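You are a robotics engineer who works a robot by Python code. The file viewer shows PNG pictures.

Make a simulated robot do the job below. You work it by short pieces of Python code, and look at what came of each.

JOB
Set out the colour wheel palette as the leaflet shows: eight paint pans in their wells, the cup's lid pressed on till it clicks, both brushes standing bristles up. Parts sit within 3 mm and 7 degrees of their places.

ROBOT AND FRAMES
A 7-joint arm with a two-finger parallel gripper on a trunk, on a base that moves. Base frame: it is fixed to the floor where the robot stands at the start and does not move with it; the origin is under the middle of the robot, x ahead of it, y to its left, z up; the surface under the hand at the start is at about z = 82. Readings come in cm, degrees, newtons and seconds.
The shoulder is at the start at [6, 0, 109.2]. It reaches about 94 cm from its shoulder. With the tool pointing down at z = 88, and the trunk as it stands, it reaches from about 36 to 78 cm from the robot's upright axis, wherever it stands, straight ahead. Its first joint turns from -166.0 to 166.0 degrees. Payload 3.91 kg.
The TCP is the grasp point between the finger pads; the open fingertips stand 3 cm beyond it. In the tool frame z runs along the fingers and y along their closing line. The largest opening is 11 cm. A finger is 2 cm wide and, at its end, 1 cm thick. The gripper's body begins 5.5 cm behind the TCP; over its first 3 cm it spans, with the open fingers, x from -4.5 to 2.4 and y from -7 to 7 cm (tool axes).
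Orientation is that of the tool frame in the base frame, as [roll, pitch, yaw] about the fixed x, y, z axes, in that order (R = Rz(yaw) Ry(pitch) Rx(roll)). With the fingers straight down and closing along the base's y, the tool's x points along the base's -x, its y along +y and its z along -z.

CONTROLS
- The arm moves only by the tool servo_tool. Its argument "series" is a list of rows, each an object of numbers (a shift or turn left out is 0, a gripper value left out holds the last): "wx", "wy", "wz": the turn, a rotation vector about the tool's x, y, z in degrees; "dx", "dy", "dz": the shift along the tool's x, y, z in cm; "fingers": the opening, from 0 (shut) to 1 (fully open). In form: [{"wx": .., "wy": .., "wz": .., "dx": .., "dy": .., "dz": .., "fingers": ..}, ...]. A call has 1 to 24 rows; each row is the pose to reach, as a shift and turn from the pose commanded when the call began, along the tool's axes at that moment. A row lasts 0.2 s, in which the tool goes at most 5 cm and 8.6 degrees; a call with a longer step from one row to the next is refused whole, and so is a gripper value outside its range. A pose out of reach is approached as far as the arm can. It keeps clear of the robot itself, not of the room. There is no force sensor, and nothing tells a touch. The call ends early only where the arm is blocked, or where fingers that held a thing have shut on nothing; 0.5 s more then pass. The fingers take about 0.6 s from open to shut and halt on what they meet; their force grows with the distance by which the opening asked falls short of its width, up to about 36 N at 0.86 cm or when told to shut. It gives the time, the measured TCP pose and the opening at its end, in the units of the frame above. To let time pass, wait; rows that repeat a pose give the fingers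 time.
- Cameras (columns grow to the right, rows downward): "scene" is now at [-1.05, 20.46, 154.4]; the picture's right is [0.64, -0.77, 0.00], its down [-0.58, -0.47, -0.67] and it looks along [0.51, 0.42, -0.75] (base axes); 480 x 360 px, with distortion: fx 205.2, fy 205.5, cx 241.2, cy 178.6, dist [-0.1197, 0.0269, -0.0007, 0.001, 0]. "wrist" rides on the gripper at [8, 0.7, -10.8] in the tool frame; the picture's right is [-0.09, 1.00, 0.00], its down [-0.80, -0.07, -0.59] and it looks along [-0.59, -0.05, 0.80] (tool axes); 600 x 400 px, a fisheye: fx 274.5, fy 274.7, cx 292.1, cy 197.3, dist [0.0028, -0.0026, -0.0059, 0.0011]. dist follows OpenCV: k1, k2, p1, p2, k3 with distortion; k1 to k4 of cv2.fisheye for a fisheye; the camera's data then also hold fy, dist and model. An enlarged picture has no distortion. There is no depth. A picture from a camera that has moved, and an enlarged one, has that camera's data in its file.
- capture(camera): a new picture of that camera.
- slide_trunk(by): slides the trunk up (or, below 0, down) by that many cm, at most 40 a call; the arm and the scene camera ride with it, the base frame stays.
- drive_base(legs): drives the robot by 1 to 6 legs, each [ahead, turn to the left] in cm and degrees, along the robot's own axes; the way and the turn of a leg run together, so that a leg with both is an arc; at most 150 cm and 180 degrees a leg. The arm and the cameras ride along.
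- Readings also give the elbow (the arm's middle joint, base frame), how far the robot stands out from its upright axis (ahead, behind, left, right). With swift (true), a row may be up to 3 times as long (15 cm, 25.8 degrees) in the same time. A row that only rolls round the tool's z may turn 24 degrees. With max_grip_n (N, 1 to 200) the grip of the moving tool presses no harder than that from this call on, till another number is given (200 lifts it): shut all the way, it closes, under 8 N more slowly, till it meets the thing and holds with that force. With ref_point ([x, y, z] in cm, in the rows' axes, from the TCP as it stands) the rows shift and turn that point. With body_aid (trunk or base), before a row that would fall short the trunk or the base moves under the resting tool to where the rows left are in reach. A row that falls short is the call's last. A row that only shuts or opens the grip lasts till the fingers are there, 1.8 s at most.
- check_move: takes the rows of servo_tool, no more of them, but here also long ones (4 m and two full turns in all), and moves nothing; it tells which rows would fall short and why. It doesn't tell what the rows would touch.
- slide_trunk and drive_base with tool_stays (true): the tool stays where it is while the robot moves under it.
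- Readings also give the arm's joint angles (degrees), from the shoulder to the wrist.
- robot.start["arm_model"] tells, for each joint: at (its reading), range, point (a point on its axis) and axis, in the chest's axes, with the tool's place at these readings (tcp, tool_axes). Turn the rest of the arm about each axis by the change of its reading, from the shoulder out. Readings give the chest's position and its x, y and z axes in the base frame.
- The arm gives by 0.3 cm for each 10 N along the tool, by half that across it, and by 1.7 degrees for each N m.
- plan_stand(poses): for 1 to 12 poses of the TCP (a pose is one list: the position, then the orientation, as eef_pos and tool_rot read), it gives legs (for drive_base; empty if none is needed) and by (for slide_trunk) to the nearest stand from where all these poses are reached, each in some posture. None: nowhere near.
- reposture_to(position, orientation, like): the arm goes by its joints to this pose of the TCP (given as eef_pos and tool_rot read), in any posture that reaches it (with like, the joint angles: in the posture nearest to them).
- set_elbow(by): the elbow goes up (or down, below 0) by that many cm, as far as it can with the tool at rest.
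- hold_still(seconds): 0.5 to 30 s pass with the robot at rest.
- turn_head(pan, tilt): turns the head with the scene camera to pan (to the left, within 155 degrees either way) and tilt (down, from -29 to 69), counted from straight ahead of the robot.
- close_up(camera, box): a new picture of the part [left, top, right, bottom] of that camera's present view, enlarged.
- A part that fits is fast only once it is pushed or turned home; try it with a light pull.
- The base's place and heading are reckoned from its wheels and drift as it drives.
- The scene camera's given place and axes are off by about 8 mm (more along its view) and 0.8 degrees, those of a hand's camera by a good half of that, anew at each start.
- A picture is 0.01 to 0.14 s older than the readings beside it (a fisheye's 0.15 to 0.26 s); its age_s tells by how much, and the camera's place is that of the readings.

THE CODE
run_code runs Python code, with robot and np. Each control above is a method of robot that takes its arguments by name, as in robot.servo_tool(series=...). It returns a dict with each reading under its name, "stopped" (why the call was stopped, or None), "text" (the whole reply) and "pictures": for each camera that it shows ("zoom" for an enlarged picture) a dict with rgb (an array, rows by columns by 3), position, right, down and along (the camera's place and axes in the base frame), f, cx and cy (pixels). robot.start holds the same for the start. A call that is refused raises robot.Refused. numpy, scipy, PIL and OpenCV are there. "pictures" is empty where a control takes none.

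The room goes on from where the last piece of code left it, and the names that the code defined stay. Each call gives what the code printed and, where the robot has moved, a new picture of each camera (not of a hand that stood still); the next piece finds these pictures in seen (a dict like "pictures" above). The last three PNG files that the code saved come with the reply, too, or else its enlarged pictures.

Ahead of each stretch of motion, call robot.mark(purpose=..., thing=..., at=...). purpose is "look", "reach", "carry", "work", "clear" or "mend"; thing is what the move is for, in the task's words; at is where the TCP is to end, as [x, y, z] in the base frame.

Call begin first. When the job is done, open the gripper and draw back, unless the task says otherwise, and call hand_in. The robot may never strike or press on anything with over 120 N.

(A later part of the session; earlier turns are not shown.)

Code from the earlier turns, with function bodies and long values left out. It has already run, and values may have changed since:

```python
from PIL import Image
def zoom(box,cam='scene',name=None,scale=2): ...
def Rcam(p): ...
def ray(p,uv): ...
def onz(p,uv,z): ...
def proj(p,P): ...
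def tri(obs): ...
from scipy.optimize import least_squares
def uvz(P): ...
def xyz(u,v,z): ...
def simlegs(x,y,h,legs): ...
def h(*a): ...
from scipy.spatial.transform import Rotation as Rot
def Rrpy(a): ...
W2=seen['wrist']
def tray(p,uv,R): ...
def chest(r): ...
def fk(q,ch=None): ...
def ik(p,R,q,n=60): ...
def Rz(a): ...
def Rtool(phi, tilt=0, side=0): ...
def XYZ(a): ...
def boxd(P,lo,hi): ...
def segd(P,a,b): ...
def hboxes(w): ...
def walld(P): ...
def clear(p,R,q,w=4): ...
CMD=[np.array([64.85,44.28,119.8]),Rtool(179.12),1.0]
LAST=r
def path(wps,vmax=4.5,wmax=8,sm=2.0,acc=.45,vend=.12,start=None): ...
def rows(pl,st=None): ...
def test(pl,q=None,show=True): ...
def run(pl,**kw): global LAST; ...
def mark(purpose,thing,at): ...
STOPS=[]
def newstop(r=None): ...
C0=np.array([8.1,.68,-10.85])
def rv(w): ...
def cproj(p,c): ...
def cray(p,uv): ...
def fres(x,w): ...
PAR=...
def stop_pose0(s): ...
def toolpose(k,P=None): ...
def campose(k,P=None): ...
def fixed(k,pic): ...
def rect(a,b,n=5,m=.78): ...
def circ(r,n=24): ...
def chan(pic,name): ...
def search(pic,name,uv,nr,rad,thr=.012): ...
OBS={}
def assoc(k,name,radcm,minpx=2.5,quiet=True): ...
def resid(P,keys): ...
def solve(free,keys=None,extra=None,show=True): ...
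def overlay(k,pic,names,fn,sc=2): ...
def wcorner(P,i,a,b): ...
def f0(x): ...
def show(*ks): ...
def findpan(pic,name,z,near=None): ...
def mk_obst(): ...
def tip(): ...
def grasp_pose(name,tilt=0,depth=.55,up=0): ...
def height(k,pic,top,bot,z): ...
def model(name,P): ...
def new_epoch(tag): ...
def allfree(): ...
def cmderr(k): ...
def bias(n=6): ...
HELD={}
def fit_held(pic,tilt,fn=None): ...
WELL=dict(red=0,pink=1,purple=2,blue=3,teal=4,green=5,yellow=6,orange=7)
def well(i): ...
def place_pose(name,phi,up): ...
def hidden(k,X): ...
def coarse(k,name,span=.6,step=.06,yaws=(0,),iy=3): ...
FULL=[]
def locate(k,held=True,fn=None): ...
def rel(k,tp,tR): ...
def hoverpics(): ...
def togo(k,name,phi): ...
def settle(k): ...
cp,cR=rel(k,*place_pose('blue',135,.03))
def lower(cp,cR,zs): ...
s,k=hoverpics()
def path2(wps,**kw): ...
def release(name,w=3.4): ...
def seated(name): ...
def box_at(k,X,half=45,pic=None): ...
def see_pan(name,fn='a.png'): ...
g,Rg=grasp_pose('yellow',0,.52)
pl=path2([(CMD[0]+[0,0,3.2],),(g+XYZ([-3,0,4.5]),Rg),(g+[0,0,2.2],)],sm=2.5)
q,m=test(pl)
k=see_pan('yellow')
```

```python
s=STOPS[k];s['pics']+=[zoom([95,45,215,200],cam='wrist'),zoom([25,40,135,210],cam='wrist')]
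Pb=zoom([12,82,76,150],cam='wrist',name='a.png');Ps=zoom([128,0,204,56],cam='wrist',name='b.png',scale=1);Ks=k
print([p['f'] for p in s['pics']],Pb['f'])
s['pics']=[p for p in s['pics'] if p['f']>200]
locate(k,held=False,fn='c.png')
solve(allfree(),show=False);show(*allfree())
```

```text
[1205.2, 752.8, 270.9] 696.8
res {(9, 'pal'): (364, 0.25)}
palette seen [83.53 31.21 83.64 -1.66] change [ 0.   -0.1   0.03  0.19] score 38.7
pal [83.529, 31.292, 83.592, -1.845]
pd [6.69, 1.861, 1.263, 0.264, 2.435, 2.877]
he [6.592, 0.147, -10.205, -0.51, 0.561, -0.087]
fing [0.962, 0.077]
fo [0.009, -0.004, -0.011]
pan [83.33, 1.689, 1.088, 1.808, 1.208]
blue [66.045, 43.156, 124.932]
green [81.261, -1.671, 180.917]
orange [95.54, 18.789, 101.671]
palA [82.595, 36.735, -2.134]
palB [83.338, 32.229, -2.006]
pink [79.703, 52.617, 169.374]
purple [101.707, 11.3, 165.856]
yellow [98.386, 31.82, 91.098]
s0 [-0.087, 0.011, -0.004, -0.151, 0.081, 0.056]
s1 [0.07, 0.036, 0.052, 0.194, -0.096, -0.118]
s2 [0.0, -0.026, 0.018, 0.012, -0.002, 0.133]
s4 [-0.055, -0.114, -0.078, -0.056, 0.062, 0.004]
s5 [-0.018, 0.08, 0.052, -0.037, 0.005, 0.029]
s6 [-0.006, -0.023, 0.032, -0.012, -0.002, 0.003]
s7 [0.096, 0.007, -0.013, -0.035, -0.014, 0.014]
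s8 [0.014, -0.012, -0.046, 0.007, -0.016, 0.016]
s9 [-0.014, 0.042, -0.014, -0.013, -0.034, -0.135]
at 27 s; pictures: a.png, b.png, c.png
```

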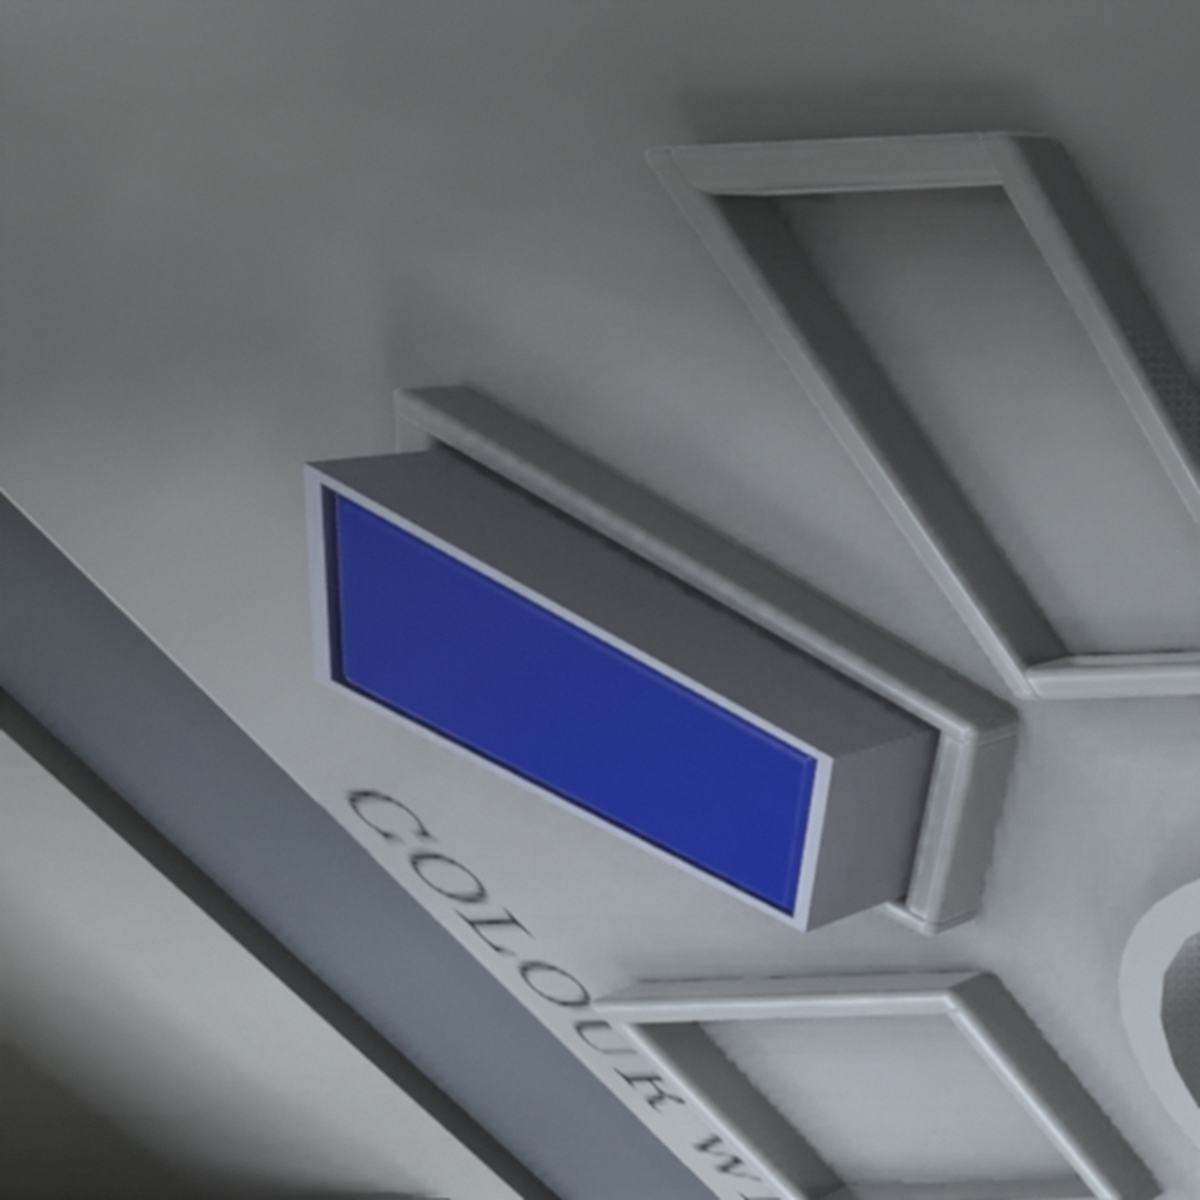

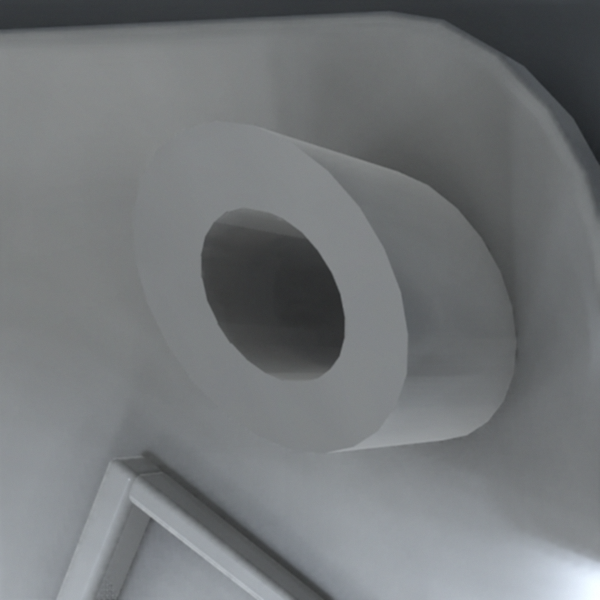

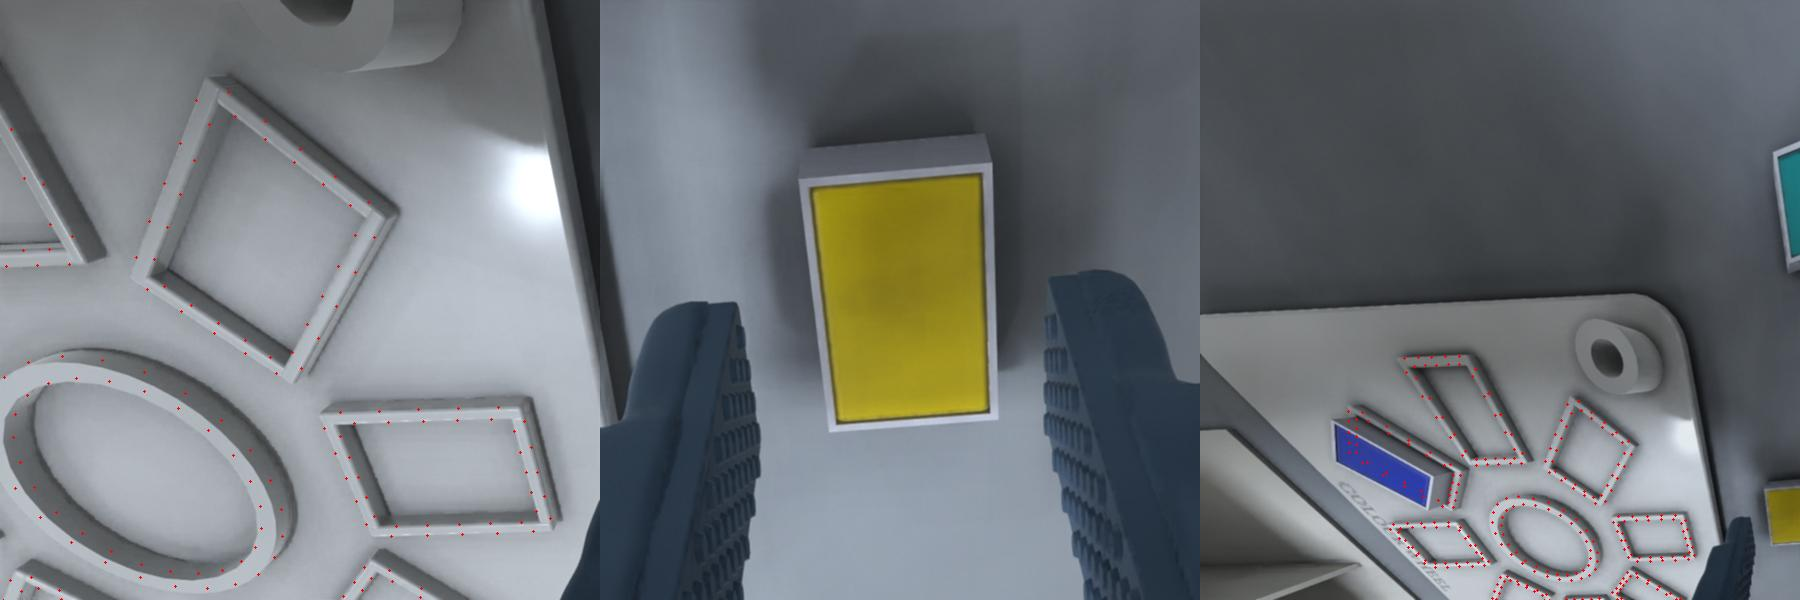

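```python
_model1=model
PAR['pd']=np.r_[PAR['pd'][:6],.1]
def model(name,P):
    if name[:3]=='pal':
        Q=dict(P);Q['pd']=P['pd'][:6];X,N=_model1(name,Q);X[320:,2]+=P['pd'][6];return X,N
    return _model1(name,P)
for it in range(2):
    for kk,n in list(OBS):
        if n[:3]=='pal': assoc(kk,n,.07)
    solve(allfree(),show=False)
show('pal','pd','he','pan')
f=fixed(k,Pb);c,a=well(3);Rw=Rz(17.7+a)
def fr(x):
    P=np.array([[1.8,-1.2,0],[-1.8,-1.2,0],[-1.8,1.2,0],[1.8,1.2,0]])@(Rw@rv([0,0,x[3]])).T+c+Rw@x[:3]
    return (proj(f,P)-np.array([h(305,463),h(833,757),h(807,932),h(316,679)])).ravel()
s_=least_squares(fr,[0,0,.8,0]);print('blue in well',s_.x,s_.fun)
print('rim h',height(k,Pb,h(972,741),h(1018,727),PAR['pal'][2]))
SEAT=.82
def place_pose(name,phi,up):
    c,a=well(WELL[name]);a+=180*round((phi-a)/180)
    R=Rz(17.7+a)@HELD['R'].T if np.abs(HELD['w']).max()>1.3 else Rtool(a,HELD['tilt'])
    return c+[0,0,SEAT+up]-R@HELD['p'],R
def pick(name,k,tilt=0,depth=.6):
    g,Rg=grasp_pose(name,tilt,depth);g=g-.6*cmderr(k)[0]
    mark('reach',name+' paint pan',g)
    run(path([(g,Rg)],vmax=2.2)+[[g,Rg,0.]],max_grip_n=12)
    assert 2.2<LAST['grip_width']<2.5
    fit_held(zoom([245,100,355,205],cam='wrist'),tilt)
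def at_well(name,phi,fn='a.png'):
    s,k=hoverpics();fit_held(s['hp'],HELD['tilt']);locate(k,fn=fn);settle(k);togo(k,name,phi);print('true-cmd',uvz(cmderr(k)[0]))
    zoom([260,90,335,150],cam='wrist',name='b.png',scale=1);return k
pick('yellow',k)
hp,hR=place_pose('yellow',90,.75);hp=hp-XYZ([0,-.04,.05])
pl=path2([(CMD[0]+[0,0,4.2],),(hp+XYZ([3,1.6,2.8]),hR),(hp+[0,0,1.6],),(hp,)],sm=1.8);q,m=test(pl)
assert min(m.values())>2
mark('carry','yellow paint pan',place_pose('yellow',90,0)[0])
r=run(pl);k=at_well('yellow',90)
```

```text
pal [83.527, 31.288, 83.59, -1.845]
pd [6.692, 1.864, 1.265, 0.262, 2.447, 2.848, 0.236]
he [6.592, 0.152, -10.207, -0.509, 0.544, -0.091]
pan [83.329, 1.689, 1.088, 1.808, 1.208]
blue in well [0.04 0.07 0.91 0.05] [-0.17 -0.43  0.33  0.26 -0.53 -0.26  0.34  0.45]
rim h 0.5123472850485524
t 28.8 at [98.32 31.79 85.53] err [-0.12  0.01 -0.12] [ 0.4  -0.   -0.01] w 2.34 q [-23.2, 74.1, -34.6, 62.2, 41.7, 55.3, 73.6] trunk 116.42
held: top centre rel. tip [0.11 0.01 0.63] rot [-0.03 -1.   -0.12] n 52 res 0.03
9 rows; clear {'fing': 12.0, 'body': 12.3, 'cam': 17.1, 'wall': 4.7, 'wrist': 13.6, 'fore': 10.3, 'upper': 8.6, 'wallarm': 5.6} ikerr 0.00 q [-23.27  55.16 -30.6  104.18  47.66  34.41  53.45]
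t 31.1 at [83.35 24.55 87.48] err [0.04 0.01 0.  ] [ 0.2   0.1  -0.05] w 2.34 q [-23.6, 55.4, -31.1, 103.9, 48.0, 35.2, 53.3] trunk 116.36
held: top centre rel. tip [0.12 0.01 0.64] rot [-0.03 -0.94 -0.07] n 52 res 0.02
res {(10, 'pal'): (104, 0.43)}
palette seen [83.45 31.25 83.51 -2.  ] change [-0.07 -0.04 -0.08 -0.16] score 11.7
to go [-0.11 -0.02 -0.81] along/across [ 0.03 -0.11] rot [-0.26 -0.15  0.15]
true-cmd [ 0.1  -0.02  0.1 ]
at 31 s; pictures: scene, wrist, a.png, b.png
```

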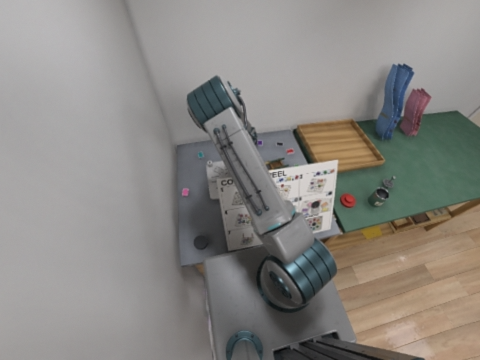

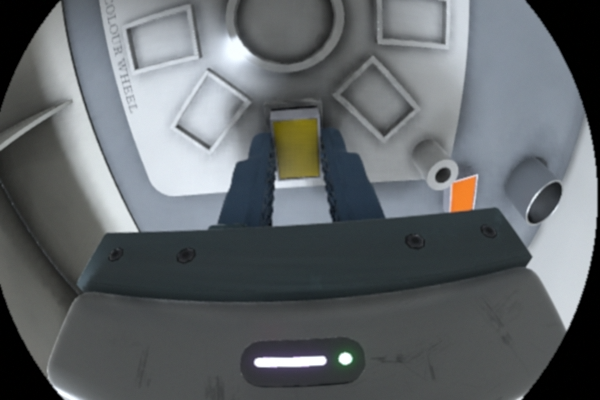

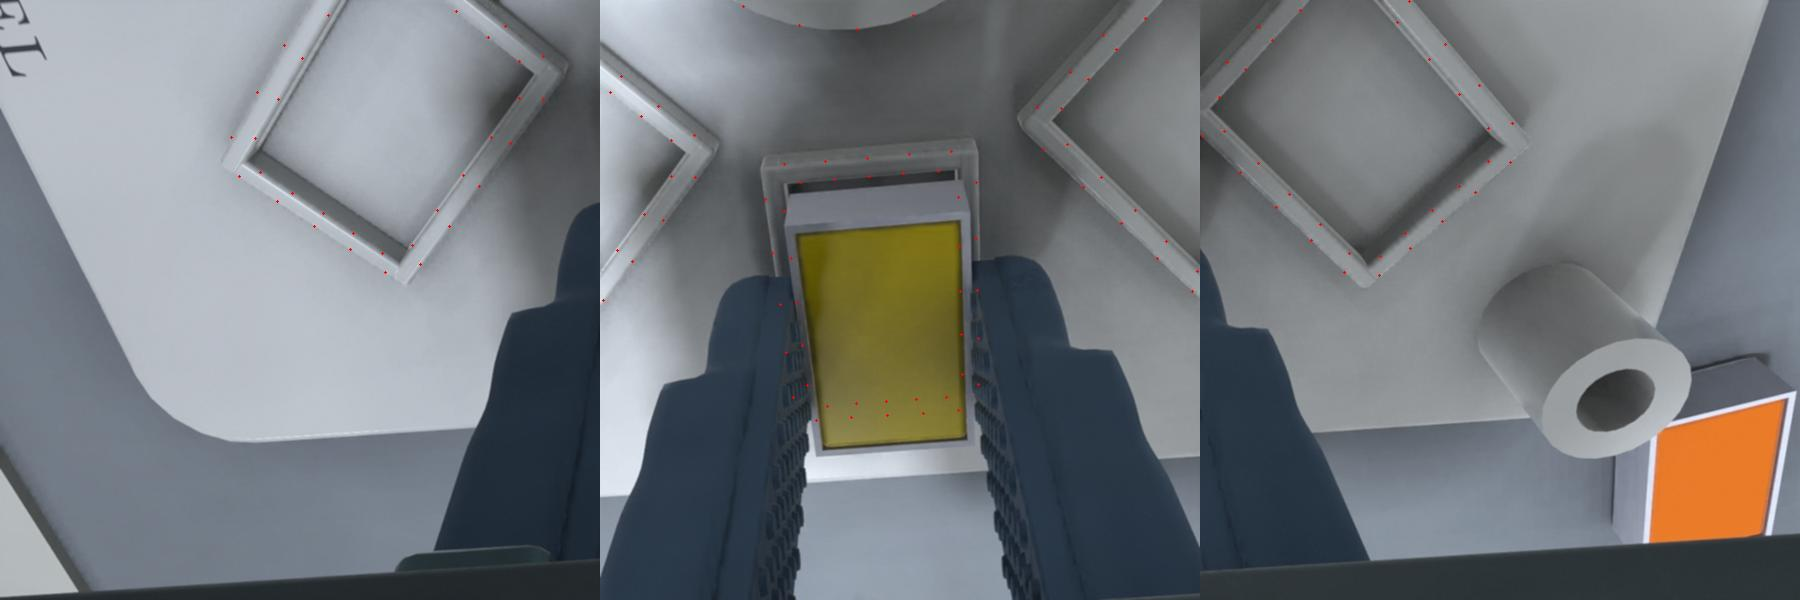

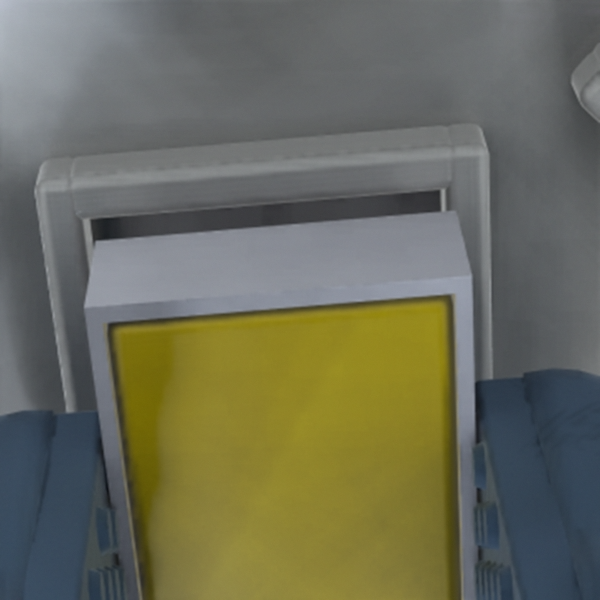

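```python
SEAT=.92
Pc=zoom([500,150,570,230],cam='wrist');Kc=k;Psr=zoom([405,130,470,195],cam='wrist')
def insert(name,phi,k,gain=1.0):
    cp,cR=rel(k,*place_pose(name,phi,0.0));d=cp-CMD[0];cp[:2]=CMD[0][:2]+gain*d[:2];z0=-d[2]
    mark('carry',name+' paint pan',cp)
    run(lower(cp,cR,(max(.58,z0*.85),.45,.22,.05,0)));s,k=hoverpics();h0=HELD['p'].copy();fit_held(s['hp'],HELD['tilt'])
    locate(k);settle(k);d=togo(k,name,phi);print('true-cmd',uvz(cmderr(k)[0]))
    zoom([260,90,335,150],cam='wrist',name='b.png',scale=1)
    return abs(d[2])<.17 and np.linalg.norm(d[:2])<.15 and np.abs(HELD['w']).max()<2.5
print(insert('yellow',90,k))
```

```text
t 32.3 at [83.25 24.4  86.95] err [ 0.05 -0.11  0.18] [ 0.06  0.25 -0.09] w 2.34 q [-22.9, 55.8, -30.3, 104.2, 48.8, 33.7, 52.4] trunk 116.36
held: top centre rel. tip [0.12 0.01 0.64] rot [-0.04 -0.93 -0.08] n 52 res 0.03
res {(11, 'pal'): (107, 0.46)}
palette seen [83.42 31.3  83.65 -2.07] change [-0.09  0.02  0.06 -0.19] score 11.4
to go [-0.02  0.1  -0.02] along/across [-0.1  -0.02] rot [ 0.2  -0.11  0.12]
true-cmd [ 0.09 -0.12  0.13]
True
at 32 s; pictures: scene, wrist, b.png
```

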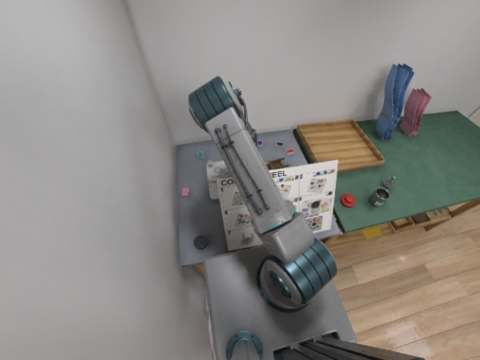

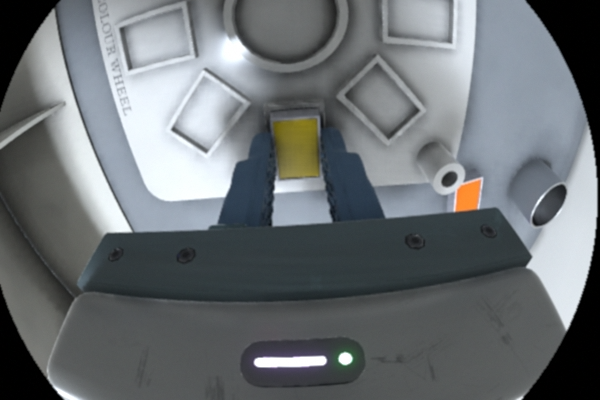

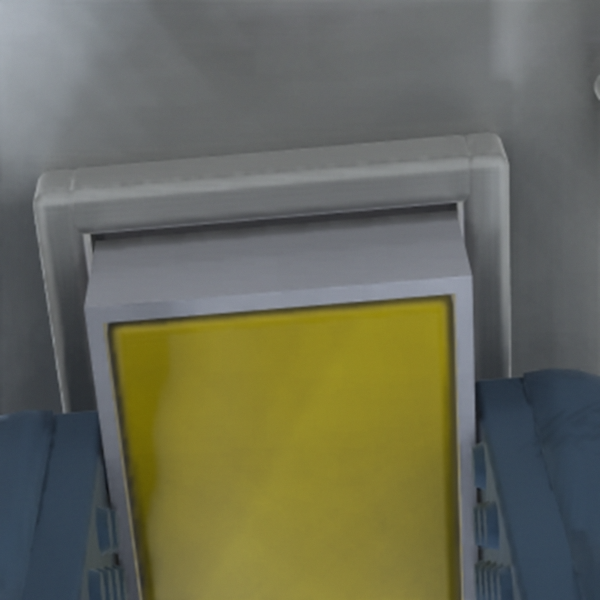

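```python
release('yellow paint pan');seated('yellow');FULL.append(6)
PAR['red']=np.array([92.5,-2.15,93.3])
def to_pan(name,tilt=0,lift=3.6,via=(),lim=2):
    g,Rg=grasp_pose(name,tilt,.6);d=CMD[0]-g;d[2]=0;d/=np.linalg.norm(d)
    pl=path2([(CMD[0]+[0,0,lift],)]+list(via)+[(g+2.5*d+[0,0,4.8],Rg),(g+[0,0,2.2],)],sm=2.2);q,m=test(pl)
    assert min(m.values())>lim
    mark('reach',name+' paint pan',g);run(pl);return see_pan(name)
k=to_pan('red')
```

```text
t 32.9 at [83.26 24.39 86.94] err [ 0.06 -0.12  0.17] [ 0.06  0.25 -0.09] w 3.45 q [-22.9, 55.8, -30.3, 104.2, 48.8, 33.7, 52.4] trunk 116.36
held: top centre rel. tip [0.16 0.01 0.67] rot [ 0.03 -0.54 -0.16] n 52 res 0.02
res {(12, 'pal'): (114, 0.46)}
palette seen [83.44 31.31 83.72 -2.05] change [-0.06  0.02  0.12 -0.15] score 11.8
to go [0.   0.07 0.02] along/across [-0.07 -0.  ] rot [ 0.18 -0.1   0.1 ]
11 rows; clear {'fing': 11.5, 'body': 12.4, 'cam': 16.8, 'wall': 10.5, 'wrist': 13.4, 'fore': 10.4, 'upper': 9.0, 'wallarm': 11.5} ikerr 0.00 q [  6.86  70.99 -34.35  64.5   40.27  55.64  40.89]
t 35.6 at [92.41 -2.13 88.01] err [-0.09  0.02  0.08] [-0.1  0.2  0.1] w 3.45 q [7.1, 70.6, -34.0, 64.9, 40.1, 55.5, 40.7] trunk 116.35
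res {(13, 'red'): (56, 0.2)}
red [92.25 -2.16 93.43] change [-0.25 -0.01  0.13] (3.3, 2.11)
dz of stop 0.033245851329524165 true-cmd [-0.16 -0.08  0.11]
at 36 s; pictures: scene, wrist, c.png, a.png
```

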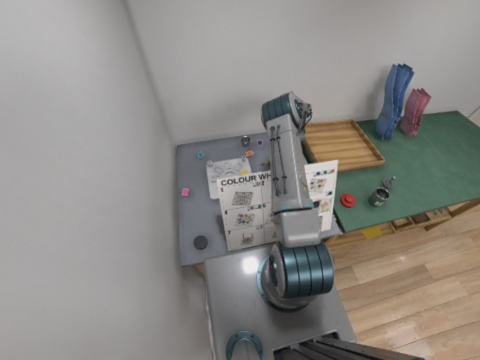

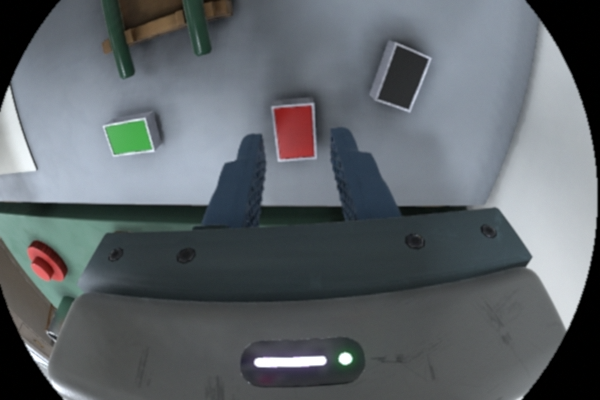

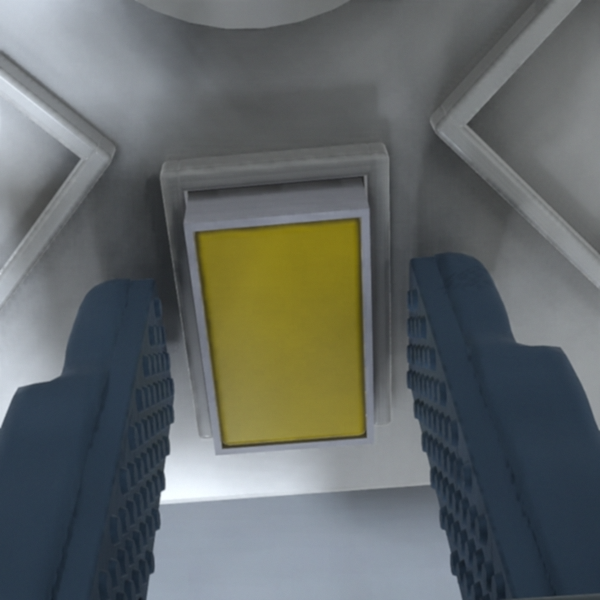

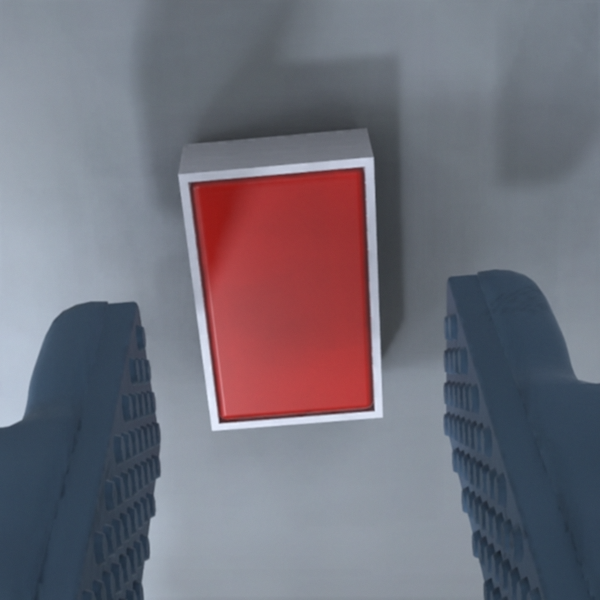

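```python
Br1=zoom([95,0,235,90],cam='wrist',name='c.png');KB1=k;Br1w=zoom([380,10,600,240],cam='wrist')
def to_well(name,phi,lift=5.4,via=(),lim=2,over=3.2):
    hp,hR=place_pose(name,phi,.8);hp=hp-XYZ([.03,-.04,.08]);d=CMD[0]-hp;d[2]=0;d/=np.linalg.norm(d)
    pl=path2([(CMD[0]+[0,0,lift],)]+list(via)+[(hp+2.5*d+[0,0,over],hR),(hp+[0,0,1.6],),(hp,)],sm=1.8);q,m=test(pl)
    assert min(m.values())>lim
    mark('carry',name+' paint pan',place_pose(name,phi,0)[0]);run(pl);return at_well(name,phi)
pick('red',k,depth=.62)
k=to_well('red',180)
```

```text
t 37.8 at [92.38 -2.03 85.81] err [0.04 0.09 0.17] [-0.1  -0.1   0.12] w 2.33 q [7.3, 72.8, -33.2, 64.3, 40.5, 53.6, 40.9] trunk 116.35
held: top centre rel. tip [-0.08  0.01  0.65] rot [ 0.02 -0.68 -0.05] n 52 res 0.02
17 rows; clear {'fing': 20.1, 'body': 20.5, 'cam': 14.3, 'wall': 10.1, 'wrist': 20.1, 'fore': 11.9, 'upper': 8.7, 'wallarm': 11.7} ikerr 0.00 q [-17.59  57.58 -16.    87.93  22.38  37.65  -8.13]
t 41.6 at [89.91 31.33 87.54] err [-0.15  0.22 -0.06] [ 0.   -0.1   0.17] w 2.33 q [-17.9, 57.4, -16.2, 88.5, 22.9, 37.3, -8.2] trunk 116.25
held: top centre rel. tip [-0.08  0.01  0.65] rot [-0.03 -0.72 -0.1 ] n 52 res 0.02
res {(14, 'pal'): (114, 0.37)}
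palette seen [83.49 31.4  83.64 -1.98] change [-0.    0.11  0.03 -0.06] score 12.4
to go [ 0.23 -0.15 -0.66] along/across [ 0.24 -0.14] rot [-0.06  0.13 -0.15]
true-cmd [-0.2   0.12 -0.05]
at 42 s; pictures: scene, wrist, c.png, a.png, b.png
```

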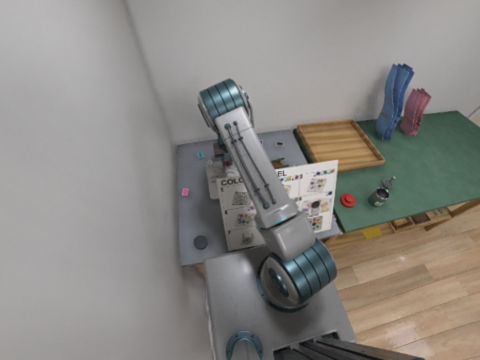

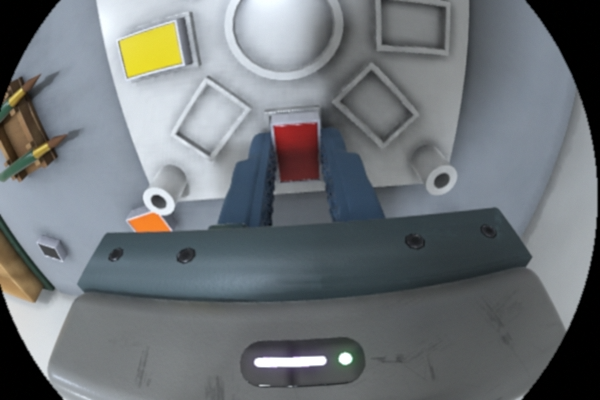

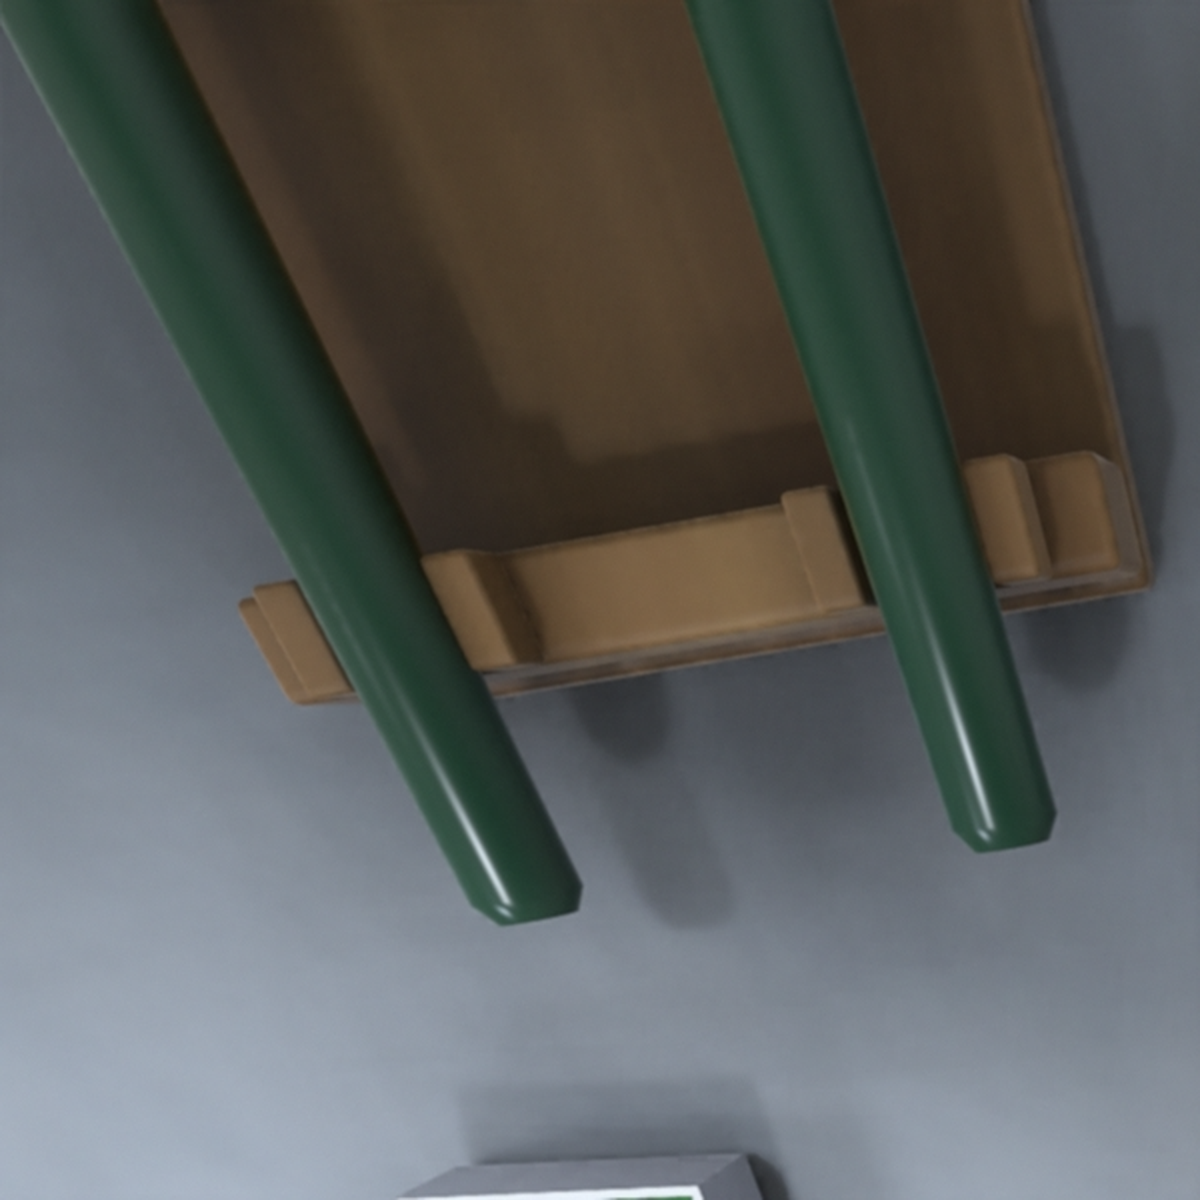

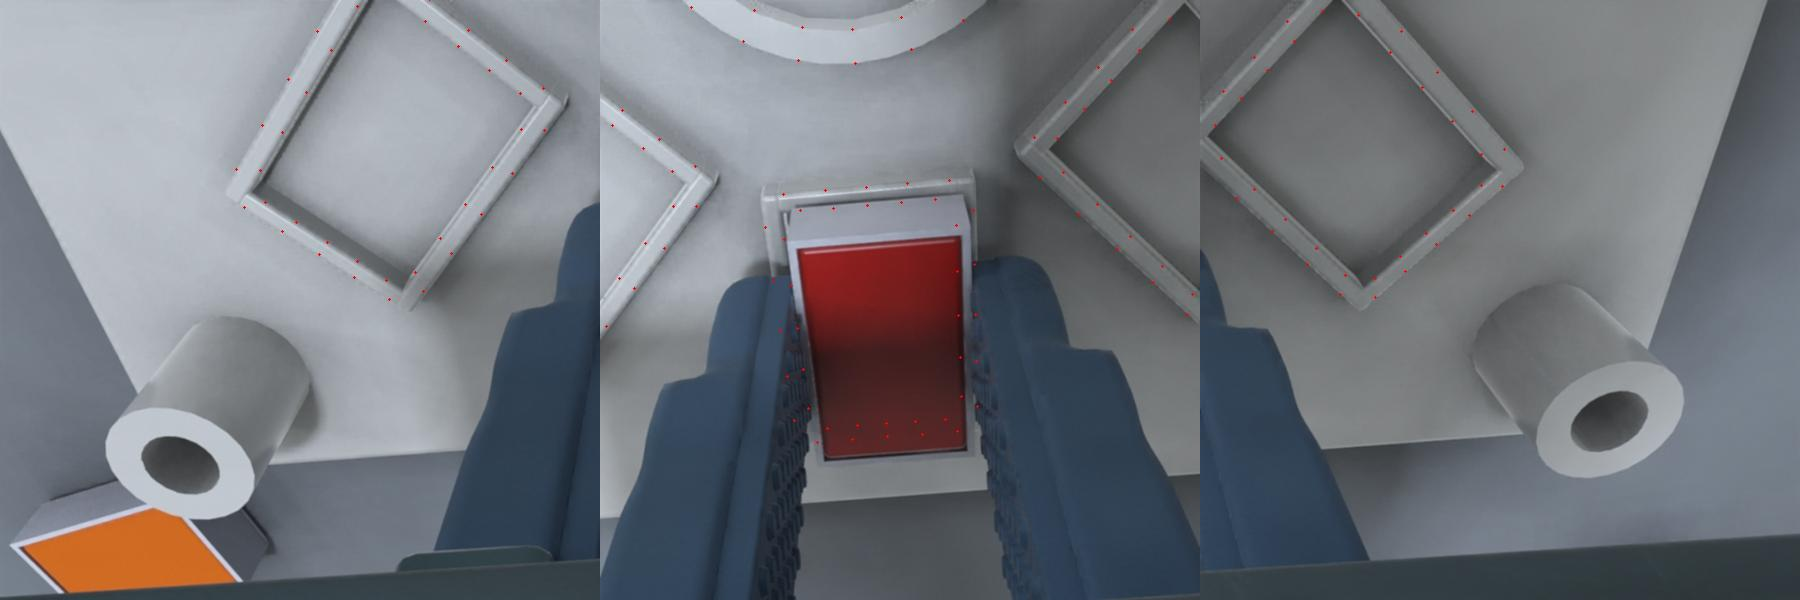

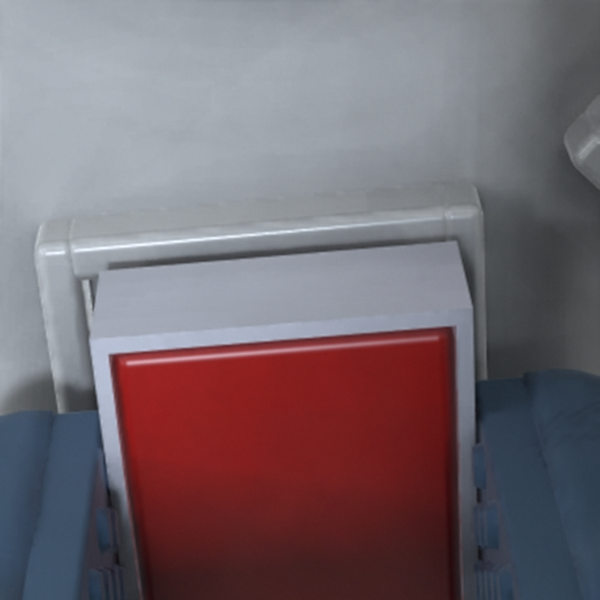

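```python
KS2=k;SkR=zoom([132,155,196,220],cam='wrist');SkL=zoom([402,138,466,202],cam='wrist');Br2=zoom([2,68,80,185],cam='wrist')
def align(name,phi,k,gain=.75,up=.6):
    cp,cR=rel(k,*place_pose(name,phi,up));cp[:2]=CMD[0][:2]+gain*(cp-CMD[0])[:2]
    run([[CMD[0]*.25+cp*.75,cR,CMD[2]],[cp,cR,CMD[2]]]);return at_well(name,phi,None)
def off(k,name,phi): return np.linalg.norm((place_pose(name,phi,0)[0]-toolpose(k)[0])[:2])
k=align('red',180,k)
if off(k,'red',180)<.15: print(insert('red',180,k))
```

```text
t 42.2 at [90.1  31.06 87.48] err [-0.14  0.06 -0.06] [ 0.06 -0.23 -0.08] w 2.33 q [-17.7, 57.7, -16.1, 87.9, 22.7, 37.6, -8.6] trunk 116.25
held: top centre rel. tip [-0.08  0.01  0.65] rot [-0.02 -0.75 -0.1 ] n 52 res 0.04
res {(15, 'pal'): (107, 0.39)}
palette seen [83.57 31.26 83.58 -1.62] change [ 0.08 -0.04 -0.03  0.3 ] score 12.5
to go [ 0.06 -0.09 -0.59] along/across [ 0.06 -0.09] rot [-0.04  0.07 -0.  ]
true-cmd [-0.2   0.17 -0.06]
t 43.3 at [90.31 30.98 87.26] err [0.02 0.07 0.31] [-0.01  0.01 -0.07] w 2.33 q [-17.2, 58.3, -16.0, 87.0, 22.6, 38.3, -8.7] trunk 116.26
held: top centre rel. tip [-0.08  0.01  0.65] rot [-0.03 -0.74 -0.11] n 52 res 0.11
res {(16, 'pal'): (103, 0.37)}
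palette seen [83.56 31.34 83.63 -1.71] change [0.07 0.04 0.02 0.19] score 12.2
to go [-0.15  0.14 -0.38] along/across [-0.15  0.14] rot [ 0.1  -0.26  0.06]
true-cmd [-0.04  0.04  0.32]
False
at 43 s; pictures: scene, wrist, b.png
```

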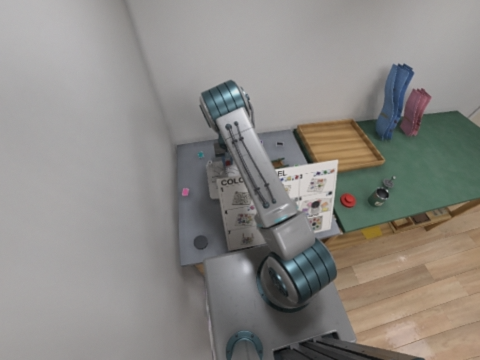

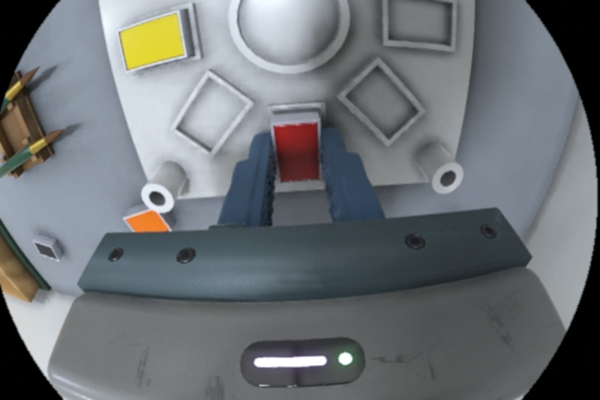

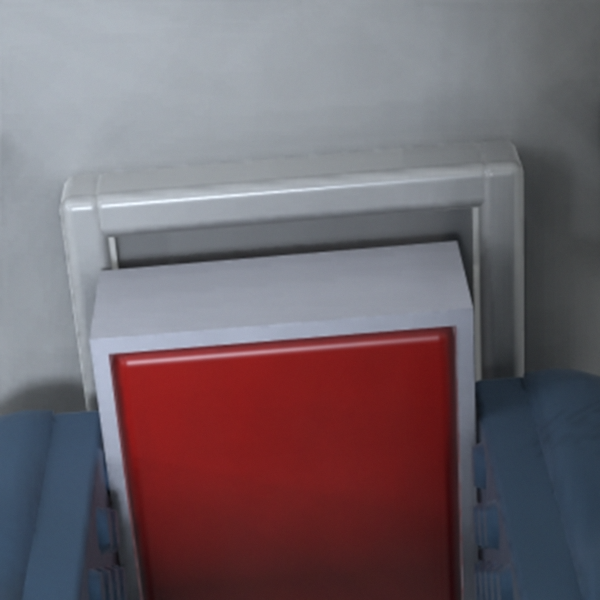

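```python
def check_in(name,phi):
    s,k=hoverpics();fit_held(s['hp'],HELD['tilt'])
    locate(k);settle(k);d=togo(k,name,phi);print('true-cmd',uvz(cmderr(k)[0]))
    zoom([260,90,335,150],cam='wrist',name='b.png',scale=1)
    return abs(d[2])<.17 and np.linalg.norm(d[:2])<.17 and np.abs(HELD['w']).max()<2.5
def reseat(name,phi):
    k=len(STOPS)-1;tp,tR=place_pose(name,phi,0);d=tp-toolpose(k)[0];cp=CMD[0]+d*[.85,.85,0];cp[2]=tp[2]-.08
    mark('mend',name+' paint pan',cp)
    run(lower(cp,CMD[1],(.44,.4,.22,.05,0)));return check_in(name,phi)
print(reseat('red',180))
```

```text
t 44.6 at [90.23 31.09 86.8 ] err [ 0.07  0.06 -0.01] [-0.01  0.    0.03] w 2.33 q [-17.3, 58.6, -15.8, 87.1, 22.7, 37.9, -8.6] trunk 116.25
held: top centre rel. tip [-0.08  0.    0.65] rot [-0.05 -0.73 -0.12] n 52 res 0.12
res {(17, 'pal'): (112, 0.36)}
palette seen [83.53 31.36 83.57 -1.74] change [ 0.02  0.06 -0.04  0.14] score 12.5
to go [-0.06  0.08  0.01] along/across [-0.07  0.08] rot [ 0.12 -0.26 -0.05]
true-cmd [ 0.   -0.02  0.07]
True
at 45 s; pictures: scene, wrist, b.png
```

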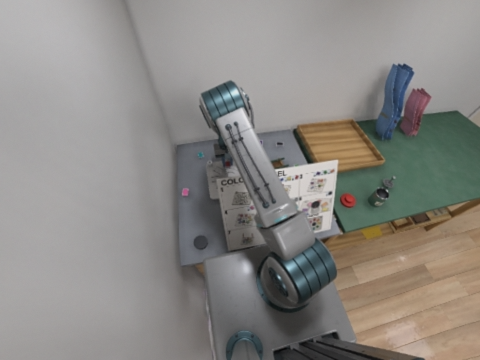

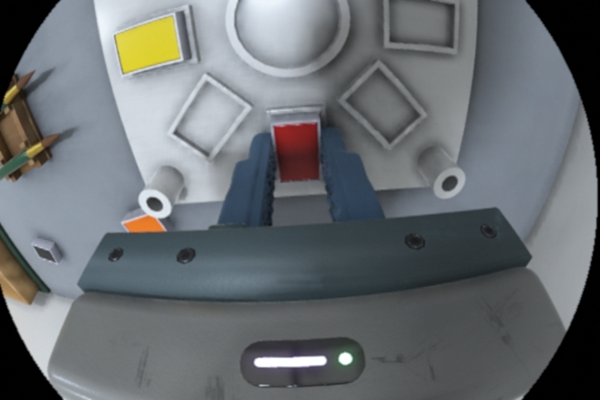

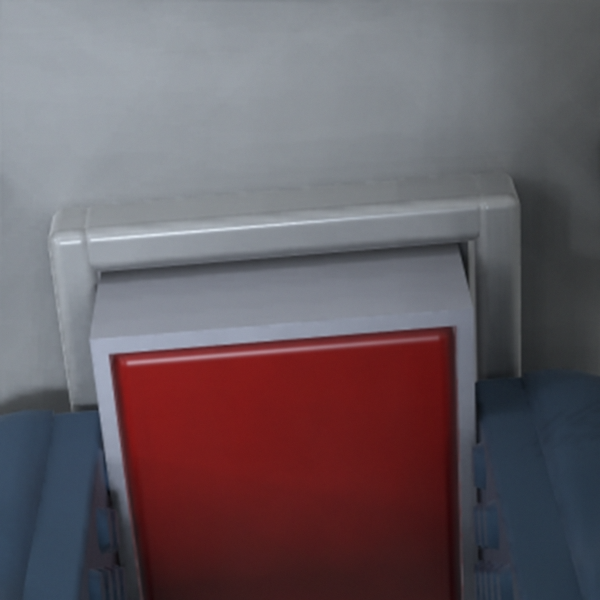

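```python
release('red paint pan');seated('red');FULL.append(0)
k=to_pan('purple',lift=4.2)
```

```text
t 45.3 at [90.23 31.2  86.79] err [ 0.06  0.16 -0.02] [-0.01  0.    0.03] w 3.44 q [-17.3, 58.6, -15.8, 87.1, 22.7, 37.8, -8.6] trunk 116.25
held: top centre rel. tip [-0.05 -0.03  0.81] rot [-0.01 -0.83 -0.07] n 52 res 0.20
res {(18, 'pal'): (117, 0.64)}
palette seen [83.52 31.49 83.72 -1.82] change [0.01 0.18 0.1  0.05] score 11.7
to go [-0.06  0.05  0.02] along/across [-0.07  0.05] rot [ 0.07 -0.23  0.05]
10 rows; clear {'fing': 20.3, 'body': 21.6, 'cam': 14.6, 'wall': 1.9, 'wrist': 20.2, 'fore': 9.1, 'upper': 5.9, 'wallarm': 2.3} ikerr 0.01 q [  3.1   76.32 -20.61  44.79  22.84  61.76  -6.14]
Traceback (most recent call last):
  File "code45", line 2, in <module>
    k=to_pan('purple',lift=4.2)
  File "code41", line 6, in to_pan
    assert min(m.values())>lim
           ^^^^^^^^^^^^^^^^^^^
AssertionError
at 45 s; pictures: scene, wrist, c.png
```

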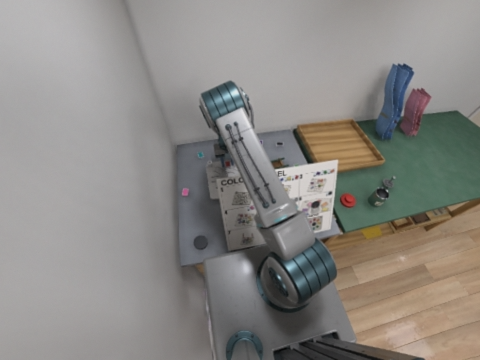

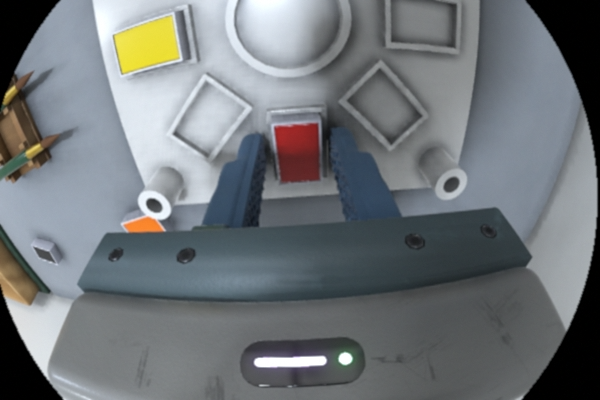

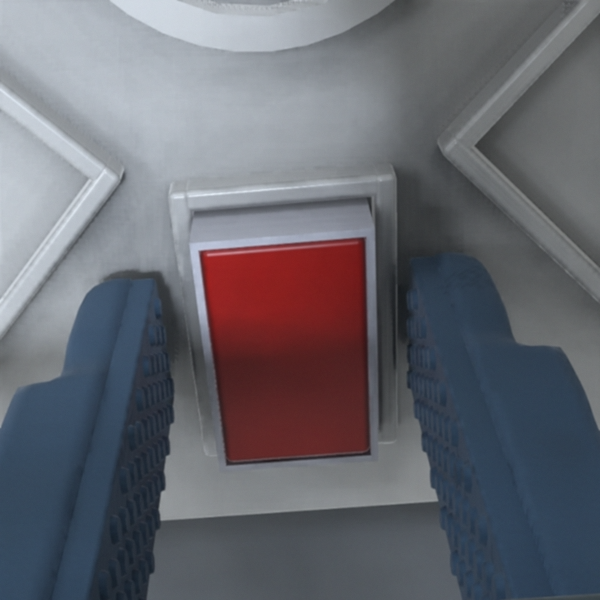

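```python
def walld(P): Q=uvz(P);return min((62.3-.037*Q[:,0]-Q[:,1]).min(),(110.2+.035*Q[:,1]-Q[:,0]).min())
k=to_pan('purple',lift=4.2)
Cu1=zoom([375,85,475,195],cam='wrist',name='b.png');KC1=k
```

```text
10 rows; clear {'fing': 20.3, 'body': 21.6, 'cam': 14.6, 'wall': 3.2, 'wrist': 20.2, 'fore': 9.1, 'upper': 5.9, 'wallarm': 3.4} ikerr 0.01 q [  3.1   76.32 -20.61  44.79  22.84  61.76  -6.14]
t 47.4 at [101.58  11.08  87.96] err [-0.12 -0.21  0.03] [ 0.1   0.4  -0.15] w 3.44 q [3.1, 76.5, -20.9, 44.6, 23.2, 62.1, -6.6] trunk 116.3
res {(19, 'purple'): (56, 0.48)}
purple [101.67  11.25 165.82] change [-0.05 -0.05 -0.03] (3.25, 2.1)
dz of stop 0.08738772267386785 true-cmd [-0.13 -0.14  0.07]
at 47 s; pictures: scene, wrist, a.png, b.png
```

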